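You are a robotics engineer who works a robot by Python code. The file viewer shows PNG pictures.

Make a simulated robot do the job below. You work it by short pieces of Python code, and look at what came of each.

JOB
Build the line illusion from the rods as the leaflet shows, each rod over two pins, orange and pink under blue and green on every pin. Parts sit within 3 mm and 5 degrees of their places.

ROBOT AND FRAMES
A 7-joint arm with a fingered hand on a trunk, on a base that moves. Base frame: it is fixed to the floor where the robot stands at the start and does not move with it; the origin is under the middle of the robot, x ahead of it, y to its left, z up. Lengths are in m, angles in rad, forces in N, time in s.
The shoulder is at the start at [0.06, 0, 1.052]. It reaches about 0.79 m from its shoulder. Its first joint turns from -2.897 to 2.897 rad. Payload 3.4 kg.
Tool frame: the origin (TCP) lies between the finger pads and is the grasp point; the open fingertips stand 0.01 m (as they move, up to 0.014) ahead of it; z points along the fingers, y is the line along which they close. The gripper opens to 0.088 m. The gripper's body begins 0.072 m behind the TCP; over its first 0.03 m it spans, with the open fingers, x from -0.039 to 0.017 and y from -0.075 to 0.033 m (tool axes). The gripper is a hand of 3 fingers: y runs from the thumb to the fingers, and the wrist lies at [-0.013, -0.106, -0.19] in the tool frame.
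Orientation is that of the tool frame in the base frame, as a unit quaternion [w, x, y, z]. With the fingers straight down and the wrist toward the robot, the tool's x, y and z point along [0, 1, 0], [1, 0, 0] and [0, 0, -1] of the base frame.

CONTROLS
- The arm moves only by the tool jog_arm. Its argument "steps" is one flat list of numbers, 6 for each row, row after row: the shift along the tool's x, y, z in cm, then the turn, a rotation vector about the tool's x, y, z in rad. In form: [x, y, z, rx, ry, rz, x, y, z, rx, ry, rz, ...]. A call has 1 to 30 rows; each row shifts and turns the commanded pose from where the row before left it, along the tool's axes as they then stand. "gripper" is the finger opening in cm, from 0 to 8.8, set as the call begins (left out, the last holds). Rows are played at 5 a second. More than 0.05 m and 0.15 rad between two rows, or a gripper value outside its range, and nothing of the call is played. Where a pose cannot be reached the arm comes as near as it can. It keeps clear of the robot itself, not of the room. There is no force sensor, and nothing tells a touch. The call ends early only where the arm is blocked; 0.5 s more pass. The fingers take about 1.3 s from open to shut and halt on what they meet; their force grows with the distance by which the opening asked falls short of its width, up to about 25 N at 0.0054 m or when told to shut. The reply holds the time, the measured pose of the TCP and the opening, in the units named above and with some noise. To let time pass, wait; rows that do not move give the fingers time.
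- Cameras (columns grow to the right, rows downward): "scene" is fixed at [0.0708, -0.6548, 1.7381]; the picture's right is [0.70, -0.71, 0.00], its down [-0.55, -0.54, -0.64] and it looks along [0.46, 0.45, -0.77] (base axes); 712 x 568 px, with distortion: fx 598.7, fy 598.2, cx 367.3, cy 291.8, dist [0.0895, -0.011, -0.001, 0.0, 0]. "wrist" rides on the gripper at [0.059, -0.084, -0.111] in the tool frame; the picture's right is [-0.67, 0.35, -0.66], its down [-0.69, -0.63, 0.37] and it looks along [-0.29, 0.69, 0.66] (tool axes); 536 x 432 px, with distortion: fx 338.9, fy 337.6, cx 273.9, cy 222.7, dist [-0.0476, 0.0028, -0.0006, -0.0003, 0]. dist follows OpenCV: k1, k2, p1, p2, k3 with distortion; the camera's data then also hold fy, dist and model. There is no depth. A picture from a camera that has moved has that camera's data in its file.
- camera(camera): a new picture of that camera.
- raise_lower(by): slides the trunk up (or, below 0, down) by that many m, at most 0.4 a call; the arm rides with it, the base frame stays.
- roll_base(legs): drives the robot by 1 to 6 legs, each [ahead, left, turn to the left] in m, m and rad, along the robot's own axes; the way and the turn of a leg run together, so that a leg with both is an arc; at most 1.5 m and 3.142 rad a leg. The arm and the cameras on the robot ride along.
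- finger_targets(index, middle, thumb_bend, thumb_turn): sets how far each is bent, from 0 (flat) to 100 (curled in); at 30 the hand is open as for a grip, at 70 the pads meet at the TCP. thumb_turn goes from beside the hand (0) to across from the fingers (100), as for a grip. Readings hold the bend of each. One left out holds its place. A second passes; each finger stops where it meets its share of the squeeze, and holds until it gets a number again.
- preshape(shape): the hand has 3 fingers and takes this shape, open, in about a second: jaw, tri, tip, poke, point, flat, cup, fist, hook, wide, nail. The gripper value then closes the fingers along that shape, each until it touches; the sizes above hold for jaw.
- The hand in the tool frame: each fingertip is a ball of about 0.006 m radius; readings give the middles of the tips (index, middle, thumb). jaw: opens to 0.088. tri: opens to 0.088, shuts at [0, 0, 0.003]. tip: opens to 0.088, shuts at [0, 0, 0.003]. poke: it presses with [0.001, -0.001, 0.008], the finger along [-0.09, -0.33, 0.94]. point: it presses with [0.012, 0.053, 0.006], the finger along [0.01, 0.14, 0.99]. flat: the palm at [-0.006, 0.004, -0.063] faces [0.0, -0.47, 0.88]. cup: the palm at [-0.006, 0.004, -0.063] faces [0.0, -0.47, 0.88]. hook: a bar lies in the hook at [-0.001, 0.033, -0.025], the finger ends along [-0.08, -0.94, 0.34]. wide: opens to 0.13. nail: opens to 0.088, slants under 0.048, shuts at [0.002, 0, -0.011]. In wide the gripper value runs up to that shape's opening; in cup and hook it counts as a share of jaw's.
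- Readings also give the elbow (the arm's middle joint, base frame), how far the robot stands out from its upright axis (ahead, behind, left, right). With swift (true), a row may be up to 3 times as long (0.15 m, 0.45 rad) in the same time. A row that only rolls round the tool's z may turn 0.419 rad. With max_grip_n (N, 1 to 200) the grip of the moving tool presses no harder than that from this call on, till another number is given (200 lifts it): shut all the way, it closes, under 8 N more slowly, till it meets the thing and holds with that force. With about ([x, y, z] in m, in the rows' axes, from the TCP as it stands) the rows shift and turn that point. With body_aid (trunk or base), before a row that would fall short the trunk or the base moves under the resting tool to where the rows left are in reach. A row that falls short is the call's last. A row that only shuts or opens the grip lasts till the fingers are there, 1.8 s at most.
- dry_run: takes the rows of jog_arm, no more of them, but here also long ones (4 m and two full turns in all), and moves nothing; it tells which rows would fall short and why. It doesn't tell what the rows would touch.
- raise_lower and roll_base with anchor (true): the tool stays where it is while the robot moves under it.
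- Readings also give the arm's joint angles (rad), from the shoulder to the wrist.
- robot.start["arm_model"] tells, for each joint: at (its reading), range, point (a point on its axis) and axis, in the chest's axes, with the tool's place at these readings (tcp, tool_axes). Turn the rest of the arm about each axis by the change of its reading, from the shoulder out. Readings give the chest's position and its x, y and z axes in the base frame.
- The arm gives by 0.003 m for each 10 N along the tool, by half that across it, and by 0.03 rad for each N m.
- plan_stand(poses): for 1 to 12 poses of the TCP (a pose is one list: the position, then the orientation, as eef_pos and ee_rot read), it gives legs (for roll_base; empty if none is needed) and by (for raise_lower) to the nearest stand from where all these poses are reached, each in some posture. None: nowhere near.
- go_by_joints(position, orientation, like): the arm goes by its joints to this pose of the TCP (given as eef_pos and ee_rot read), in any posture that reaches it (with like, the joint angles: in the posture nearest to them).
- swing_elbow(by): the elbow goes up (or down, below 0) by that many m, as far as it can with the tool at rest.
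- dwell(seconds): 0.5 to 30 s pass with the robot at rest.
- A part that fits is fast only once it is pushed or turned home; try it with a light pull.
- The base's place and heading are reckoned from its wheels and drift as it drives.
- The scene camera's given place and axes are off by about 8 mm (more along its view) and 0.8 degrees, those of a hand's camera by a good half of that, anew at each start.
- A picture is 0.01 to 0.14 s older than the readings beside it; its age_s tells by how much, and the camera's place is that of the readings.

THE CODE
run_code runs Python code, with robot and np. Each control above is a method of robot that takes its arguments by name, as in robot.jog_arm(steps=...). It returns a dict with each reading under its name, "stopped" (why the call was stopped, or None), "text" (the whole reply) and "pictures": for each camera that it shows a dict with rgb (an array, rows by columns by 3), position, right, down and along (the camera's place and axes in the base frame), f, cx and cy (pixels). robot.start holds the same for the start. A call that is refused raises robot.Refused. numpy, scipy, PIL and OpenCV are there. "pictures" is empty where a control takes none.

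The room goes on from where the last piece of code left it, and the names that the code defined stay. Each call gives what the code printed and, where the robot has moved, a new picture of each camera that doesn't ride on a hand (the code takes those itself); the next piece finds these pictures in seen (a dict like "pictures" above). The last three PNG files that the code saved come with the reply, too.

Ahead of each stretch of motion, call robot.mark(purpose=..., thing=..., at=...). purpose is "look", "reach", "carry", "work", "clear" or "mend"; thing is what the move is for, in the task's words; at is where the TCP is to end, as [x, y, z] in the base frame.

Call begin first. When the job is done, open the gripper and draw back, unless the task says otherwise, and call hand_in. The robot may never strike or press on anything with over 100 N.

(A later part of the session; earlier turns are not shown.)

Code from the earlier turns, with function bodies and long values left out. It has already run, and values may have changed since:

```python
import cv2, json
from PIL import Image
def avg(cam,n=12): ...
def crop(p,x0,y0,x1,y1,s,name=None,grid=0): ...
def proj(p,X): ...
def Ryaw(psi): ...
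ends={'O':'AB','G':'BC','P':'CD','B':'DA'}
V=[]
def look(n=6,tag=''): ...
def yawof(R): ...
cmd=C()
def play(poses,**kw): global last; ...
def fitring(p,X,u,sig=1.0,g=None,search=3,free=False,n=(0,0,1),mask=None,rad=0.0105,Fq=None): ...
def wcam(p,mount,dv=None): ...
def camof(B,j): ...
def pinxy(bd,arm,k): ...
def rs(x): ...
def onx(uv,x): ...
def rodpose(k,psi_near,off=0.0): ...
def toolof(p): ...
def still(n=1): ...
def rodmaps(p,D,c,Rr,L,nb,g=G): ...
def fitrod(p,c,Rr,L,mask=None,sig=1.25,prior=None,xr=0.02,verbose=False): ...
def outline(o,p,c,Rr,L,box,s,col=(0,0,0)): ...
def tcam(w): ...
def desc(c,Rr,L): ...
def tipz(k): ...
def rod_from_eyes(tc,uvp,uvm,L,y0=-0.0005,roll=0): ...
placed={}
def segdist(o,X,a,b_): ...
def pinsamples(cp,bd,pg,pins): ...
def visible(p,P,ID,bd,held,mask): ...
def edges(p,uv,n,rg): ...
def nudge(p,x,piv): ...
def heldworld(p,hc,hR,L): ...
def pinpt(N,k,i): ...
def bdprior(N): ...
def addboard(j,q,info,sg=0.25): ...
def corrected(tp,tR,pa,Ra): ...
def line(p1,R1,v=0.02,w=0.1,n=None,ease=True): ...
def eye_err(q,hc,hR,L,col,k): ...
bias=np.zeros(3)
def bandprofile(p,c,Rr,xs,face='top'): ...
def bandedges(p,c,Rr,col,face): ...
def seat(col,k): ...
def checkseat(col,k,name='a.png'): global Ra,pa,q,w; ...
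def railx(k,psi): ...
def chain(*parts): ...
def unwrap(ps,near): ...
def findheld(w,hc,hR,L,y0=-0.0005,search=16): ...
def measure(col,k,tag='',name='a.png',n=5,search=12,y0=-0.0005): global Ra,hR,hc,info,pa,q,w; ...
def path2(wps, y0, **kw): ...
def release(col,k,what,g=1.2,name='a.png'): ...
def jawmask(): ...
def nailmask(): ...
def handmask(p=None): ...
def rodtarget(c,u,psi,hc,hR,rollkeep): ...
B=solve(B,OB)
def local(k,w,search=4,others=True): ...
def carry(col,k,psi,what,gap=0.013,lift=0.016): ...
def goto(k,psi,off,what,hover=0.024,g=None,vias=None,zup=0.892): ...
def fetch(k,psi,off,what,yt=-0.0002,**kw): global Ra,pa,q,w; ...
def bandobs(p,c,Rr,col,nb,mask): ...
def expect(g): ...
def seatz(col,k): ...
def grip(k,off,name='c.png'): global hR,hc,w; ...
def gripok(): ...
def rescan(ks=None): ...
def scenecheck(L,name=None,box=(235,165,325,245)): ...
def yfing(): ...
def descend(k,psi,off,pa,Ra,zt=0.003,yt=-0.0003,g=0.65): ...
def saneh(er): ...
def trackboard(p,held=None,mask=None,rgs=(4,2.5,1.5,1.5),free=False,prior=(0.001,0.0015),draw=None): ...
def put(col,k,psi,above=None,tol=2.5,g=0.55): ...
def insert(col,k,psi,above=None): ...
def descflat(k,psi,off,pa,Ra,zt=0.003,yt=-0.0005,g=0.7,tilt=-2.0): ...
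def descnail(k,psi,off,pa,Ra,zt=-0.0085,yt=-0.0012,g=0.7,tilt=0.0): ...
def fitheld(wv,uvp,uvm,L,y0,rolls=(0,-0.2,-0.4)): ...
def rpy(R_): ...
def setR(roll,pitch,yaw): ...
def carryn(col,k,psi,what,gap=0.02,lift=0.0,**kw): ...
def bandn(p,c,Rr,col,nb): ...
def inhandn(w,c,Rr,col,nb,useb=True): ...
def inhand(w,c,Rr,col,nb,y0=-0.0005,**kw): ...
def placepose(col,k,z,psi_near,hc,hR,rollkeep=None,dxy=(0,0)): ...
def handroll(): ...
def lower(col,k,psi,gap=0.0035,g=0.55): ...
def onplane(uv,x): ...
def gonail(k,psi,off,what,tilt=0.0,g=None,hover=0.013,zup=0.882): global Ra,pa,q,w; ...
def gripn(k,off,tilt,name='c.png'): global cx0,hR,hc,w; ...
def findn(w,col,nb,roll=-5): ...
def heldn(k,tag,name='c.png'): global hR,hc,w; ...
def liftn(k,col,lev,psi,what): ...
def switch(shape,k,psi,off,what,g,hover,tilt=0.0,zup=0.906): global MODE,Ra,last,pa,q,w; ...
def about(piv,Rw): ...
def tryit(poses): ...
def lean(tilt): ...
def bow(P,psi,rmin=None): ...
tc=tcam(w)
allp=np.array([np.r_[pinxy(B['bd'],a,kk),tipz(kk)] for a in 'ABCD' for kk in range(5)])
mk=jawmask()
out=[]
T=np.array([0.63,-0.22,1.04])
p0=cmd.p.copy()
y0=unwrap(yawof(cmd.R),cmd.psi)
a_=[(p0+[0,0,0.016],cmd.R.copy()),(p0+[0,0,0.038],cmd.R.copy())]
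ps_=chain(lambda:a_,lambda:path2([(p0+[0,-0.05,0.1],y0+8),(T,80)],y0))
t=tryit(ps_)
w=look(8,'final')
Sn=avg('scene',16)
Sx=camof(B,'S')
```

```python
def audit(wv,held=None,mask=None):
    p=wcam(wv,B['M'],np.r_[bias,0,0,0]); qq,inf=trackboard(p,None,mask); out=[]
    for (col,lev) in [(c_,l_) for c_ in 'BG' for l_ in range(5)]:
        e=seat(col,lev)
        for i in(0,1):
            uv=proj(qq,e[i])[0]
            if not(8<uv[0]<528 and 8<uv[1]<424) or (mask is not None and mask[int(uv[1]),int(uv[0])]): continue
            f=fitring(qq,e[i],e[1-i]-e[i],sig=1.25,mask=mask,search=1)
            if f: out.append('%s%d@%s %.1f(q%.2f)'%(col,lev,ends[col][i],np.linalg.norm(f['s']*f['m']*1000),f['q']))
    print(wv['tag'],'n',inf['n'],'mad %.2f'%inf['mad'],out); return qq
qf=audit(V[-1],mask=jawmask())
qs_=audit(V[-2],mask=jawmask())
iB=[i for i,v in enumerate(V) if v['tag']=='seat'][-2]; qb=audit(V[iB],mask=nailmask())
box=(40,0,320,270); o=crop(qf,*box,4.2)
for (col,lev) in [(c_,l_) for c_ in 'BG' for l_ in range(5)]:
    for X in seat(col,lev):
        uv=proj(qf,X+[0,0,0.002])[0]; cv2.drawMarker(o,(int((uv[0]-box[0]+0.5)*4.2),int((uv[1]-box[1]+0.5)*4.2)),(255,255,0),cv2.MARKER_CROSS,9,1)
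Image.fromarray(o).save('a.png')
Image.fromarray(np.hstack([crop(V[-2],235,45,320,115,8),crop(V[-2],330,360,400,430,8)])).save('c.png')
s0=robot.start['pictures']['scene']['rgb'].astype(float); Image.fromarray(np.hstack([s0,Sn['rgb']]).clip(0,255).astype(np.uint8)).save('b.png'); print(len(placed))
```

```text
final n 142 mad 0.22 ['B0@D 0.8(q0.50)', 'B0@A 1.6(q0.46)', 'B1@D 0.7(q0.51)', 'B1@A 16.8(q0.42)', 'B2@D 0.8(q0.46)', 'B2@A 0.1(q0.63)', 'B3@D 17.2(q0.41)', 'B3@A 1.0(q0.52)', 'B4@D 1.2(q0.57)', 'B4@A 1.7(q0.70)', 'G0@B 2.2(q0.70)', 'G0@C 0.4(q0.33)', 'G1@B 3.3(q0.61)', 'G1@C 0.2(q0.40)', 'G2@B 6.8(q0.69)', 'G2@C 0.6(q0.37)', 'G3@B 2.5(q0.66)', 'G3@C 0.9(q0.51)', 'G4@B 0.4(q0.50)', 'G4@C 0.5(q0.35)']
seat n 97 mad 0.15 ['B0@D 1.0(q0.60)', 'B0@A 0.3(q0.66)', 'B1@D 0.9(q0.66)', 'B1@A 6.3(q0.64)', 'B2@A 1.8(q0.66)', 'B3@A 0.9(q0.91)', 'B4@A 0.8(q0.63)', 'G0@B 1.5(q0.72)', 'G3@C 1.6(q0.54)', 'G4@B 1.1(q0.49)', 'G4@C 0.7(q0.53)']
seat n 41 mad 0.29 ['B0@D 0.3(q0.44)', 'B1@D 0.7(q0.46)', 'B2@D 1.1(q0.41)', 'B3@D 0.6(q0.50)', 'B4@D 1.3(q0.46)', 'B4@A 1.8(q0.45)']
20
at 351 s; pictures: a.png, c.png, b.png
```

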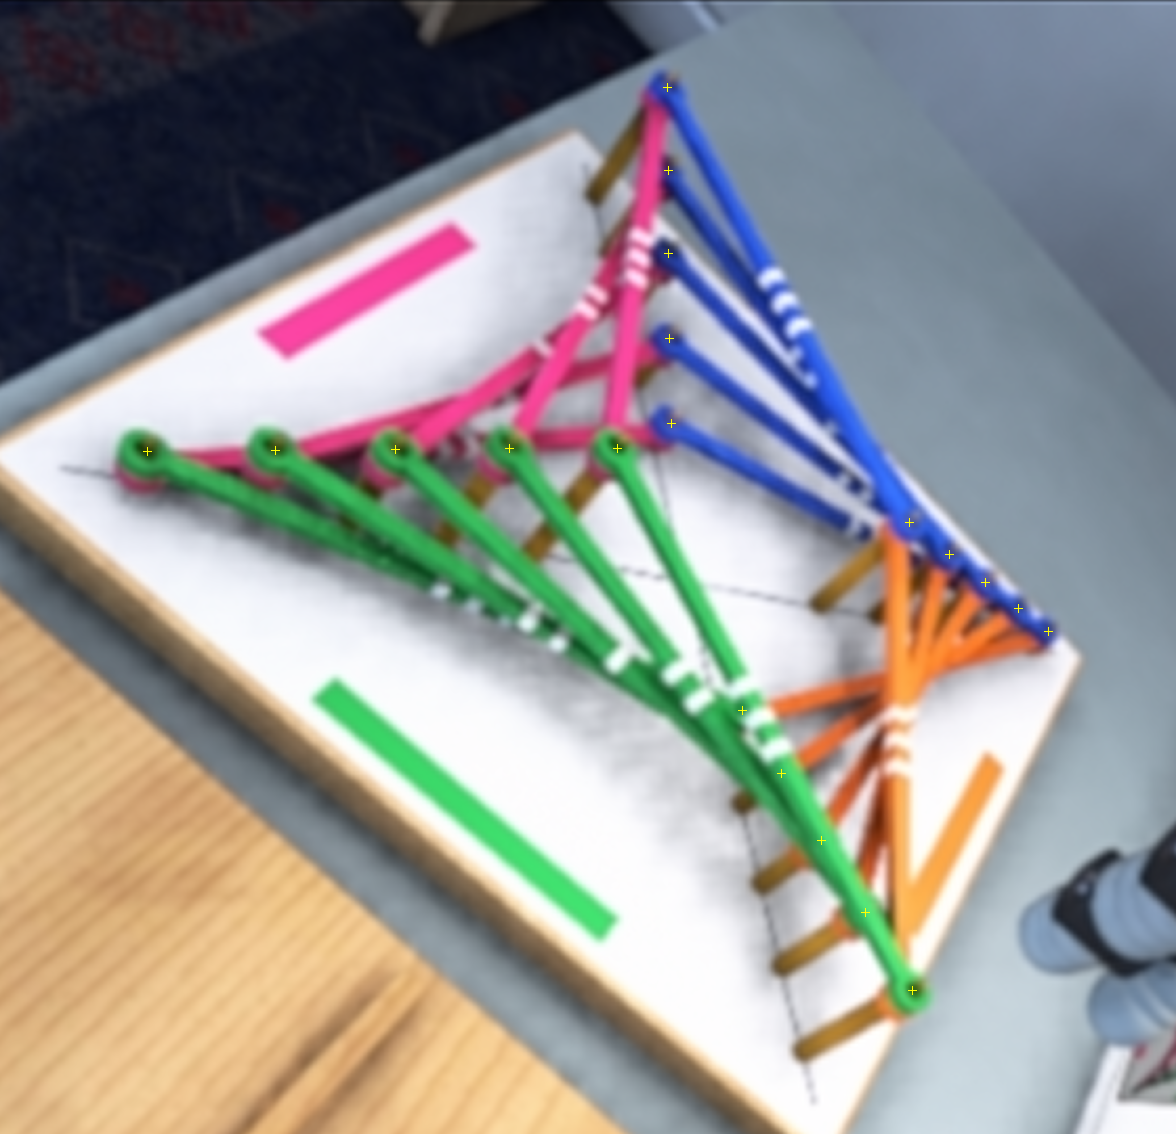

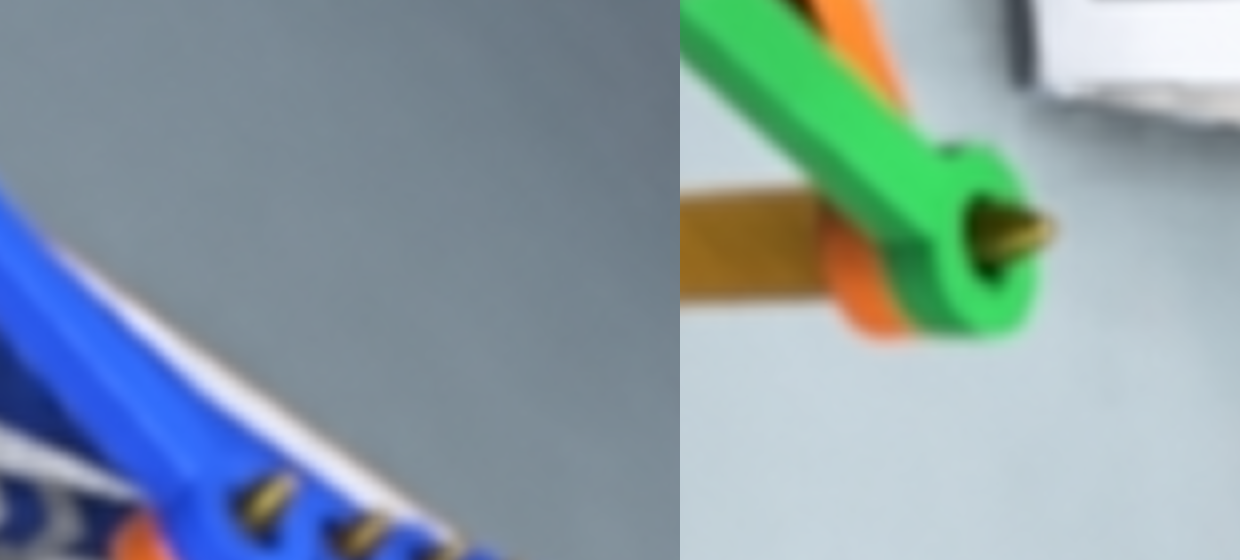

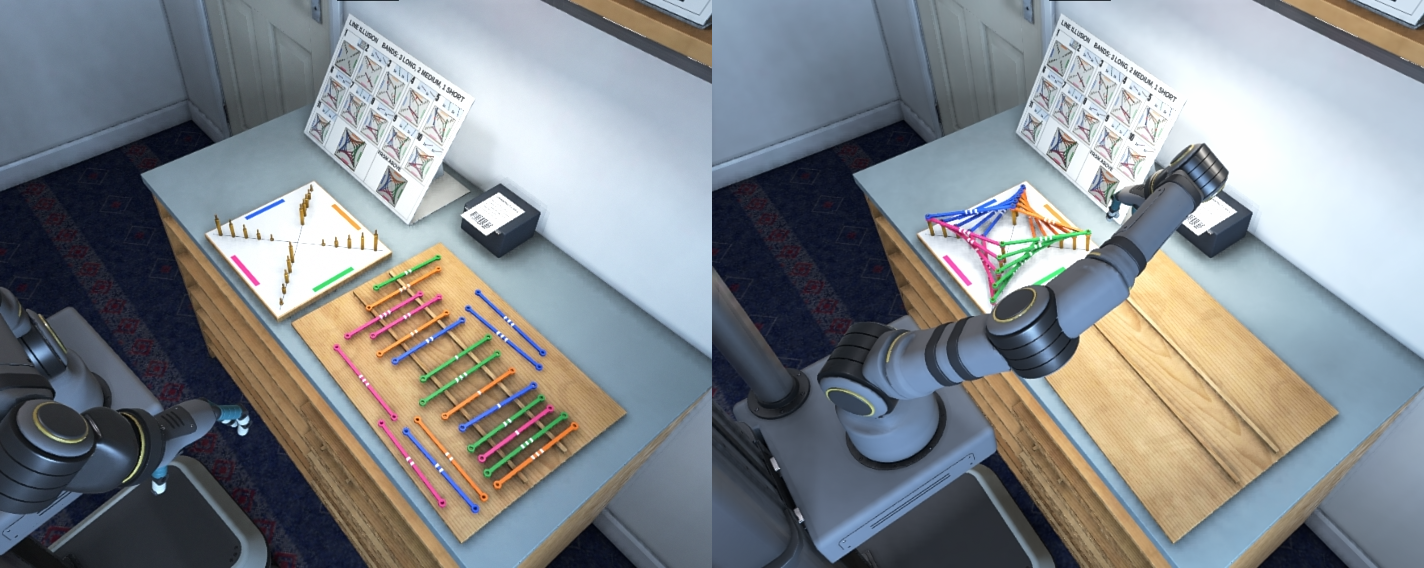

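Request:
hand_in()

```text
Handed in.
```

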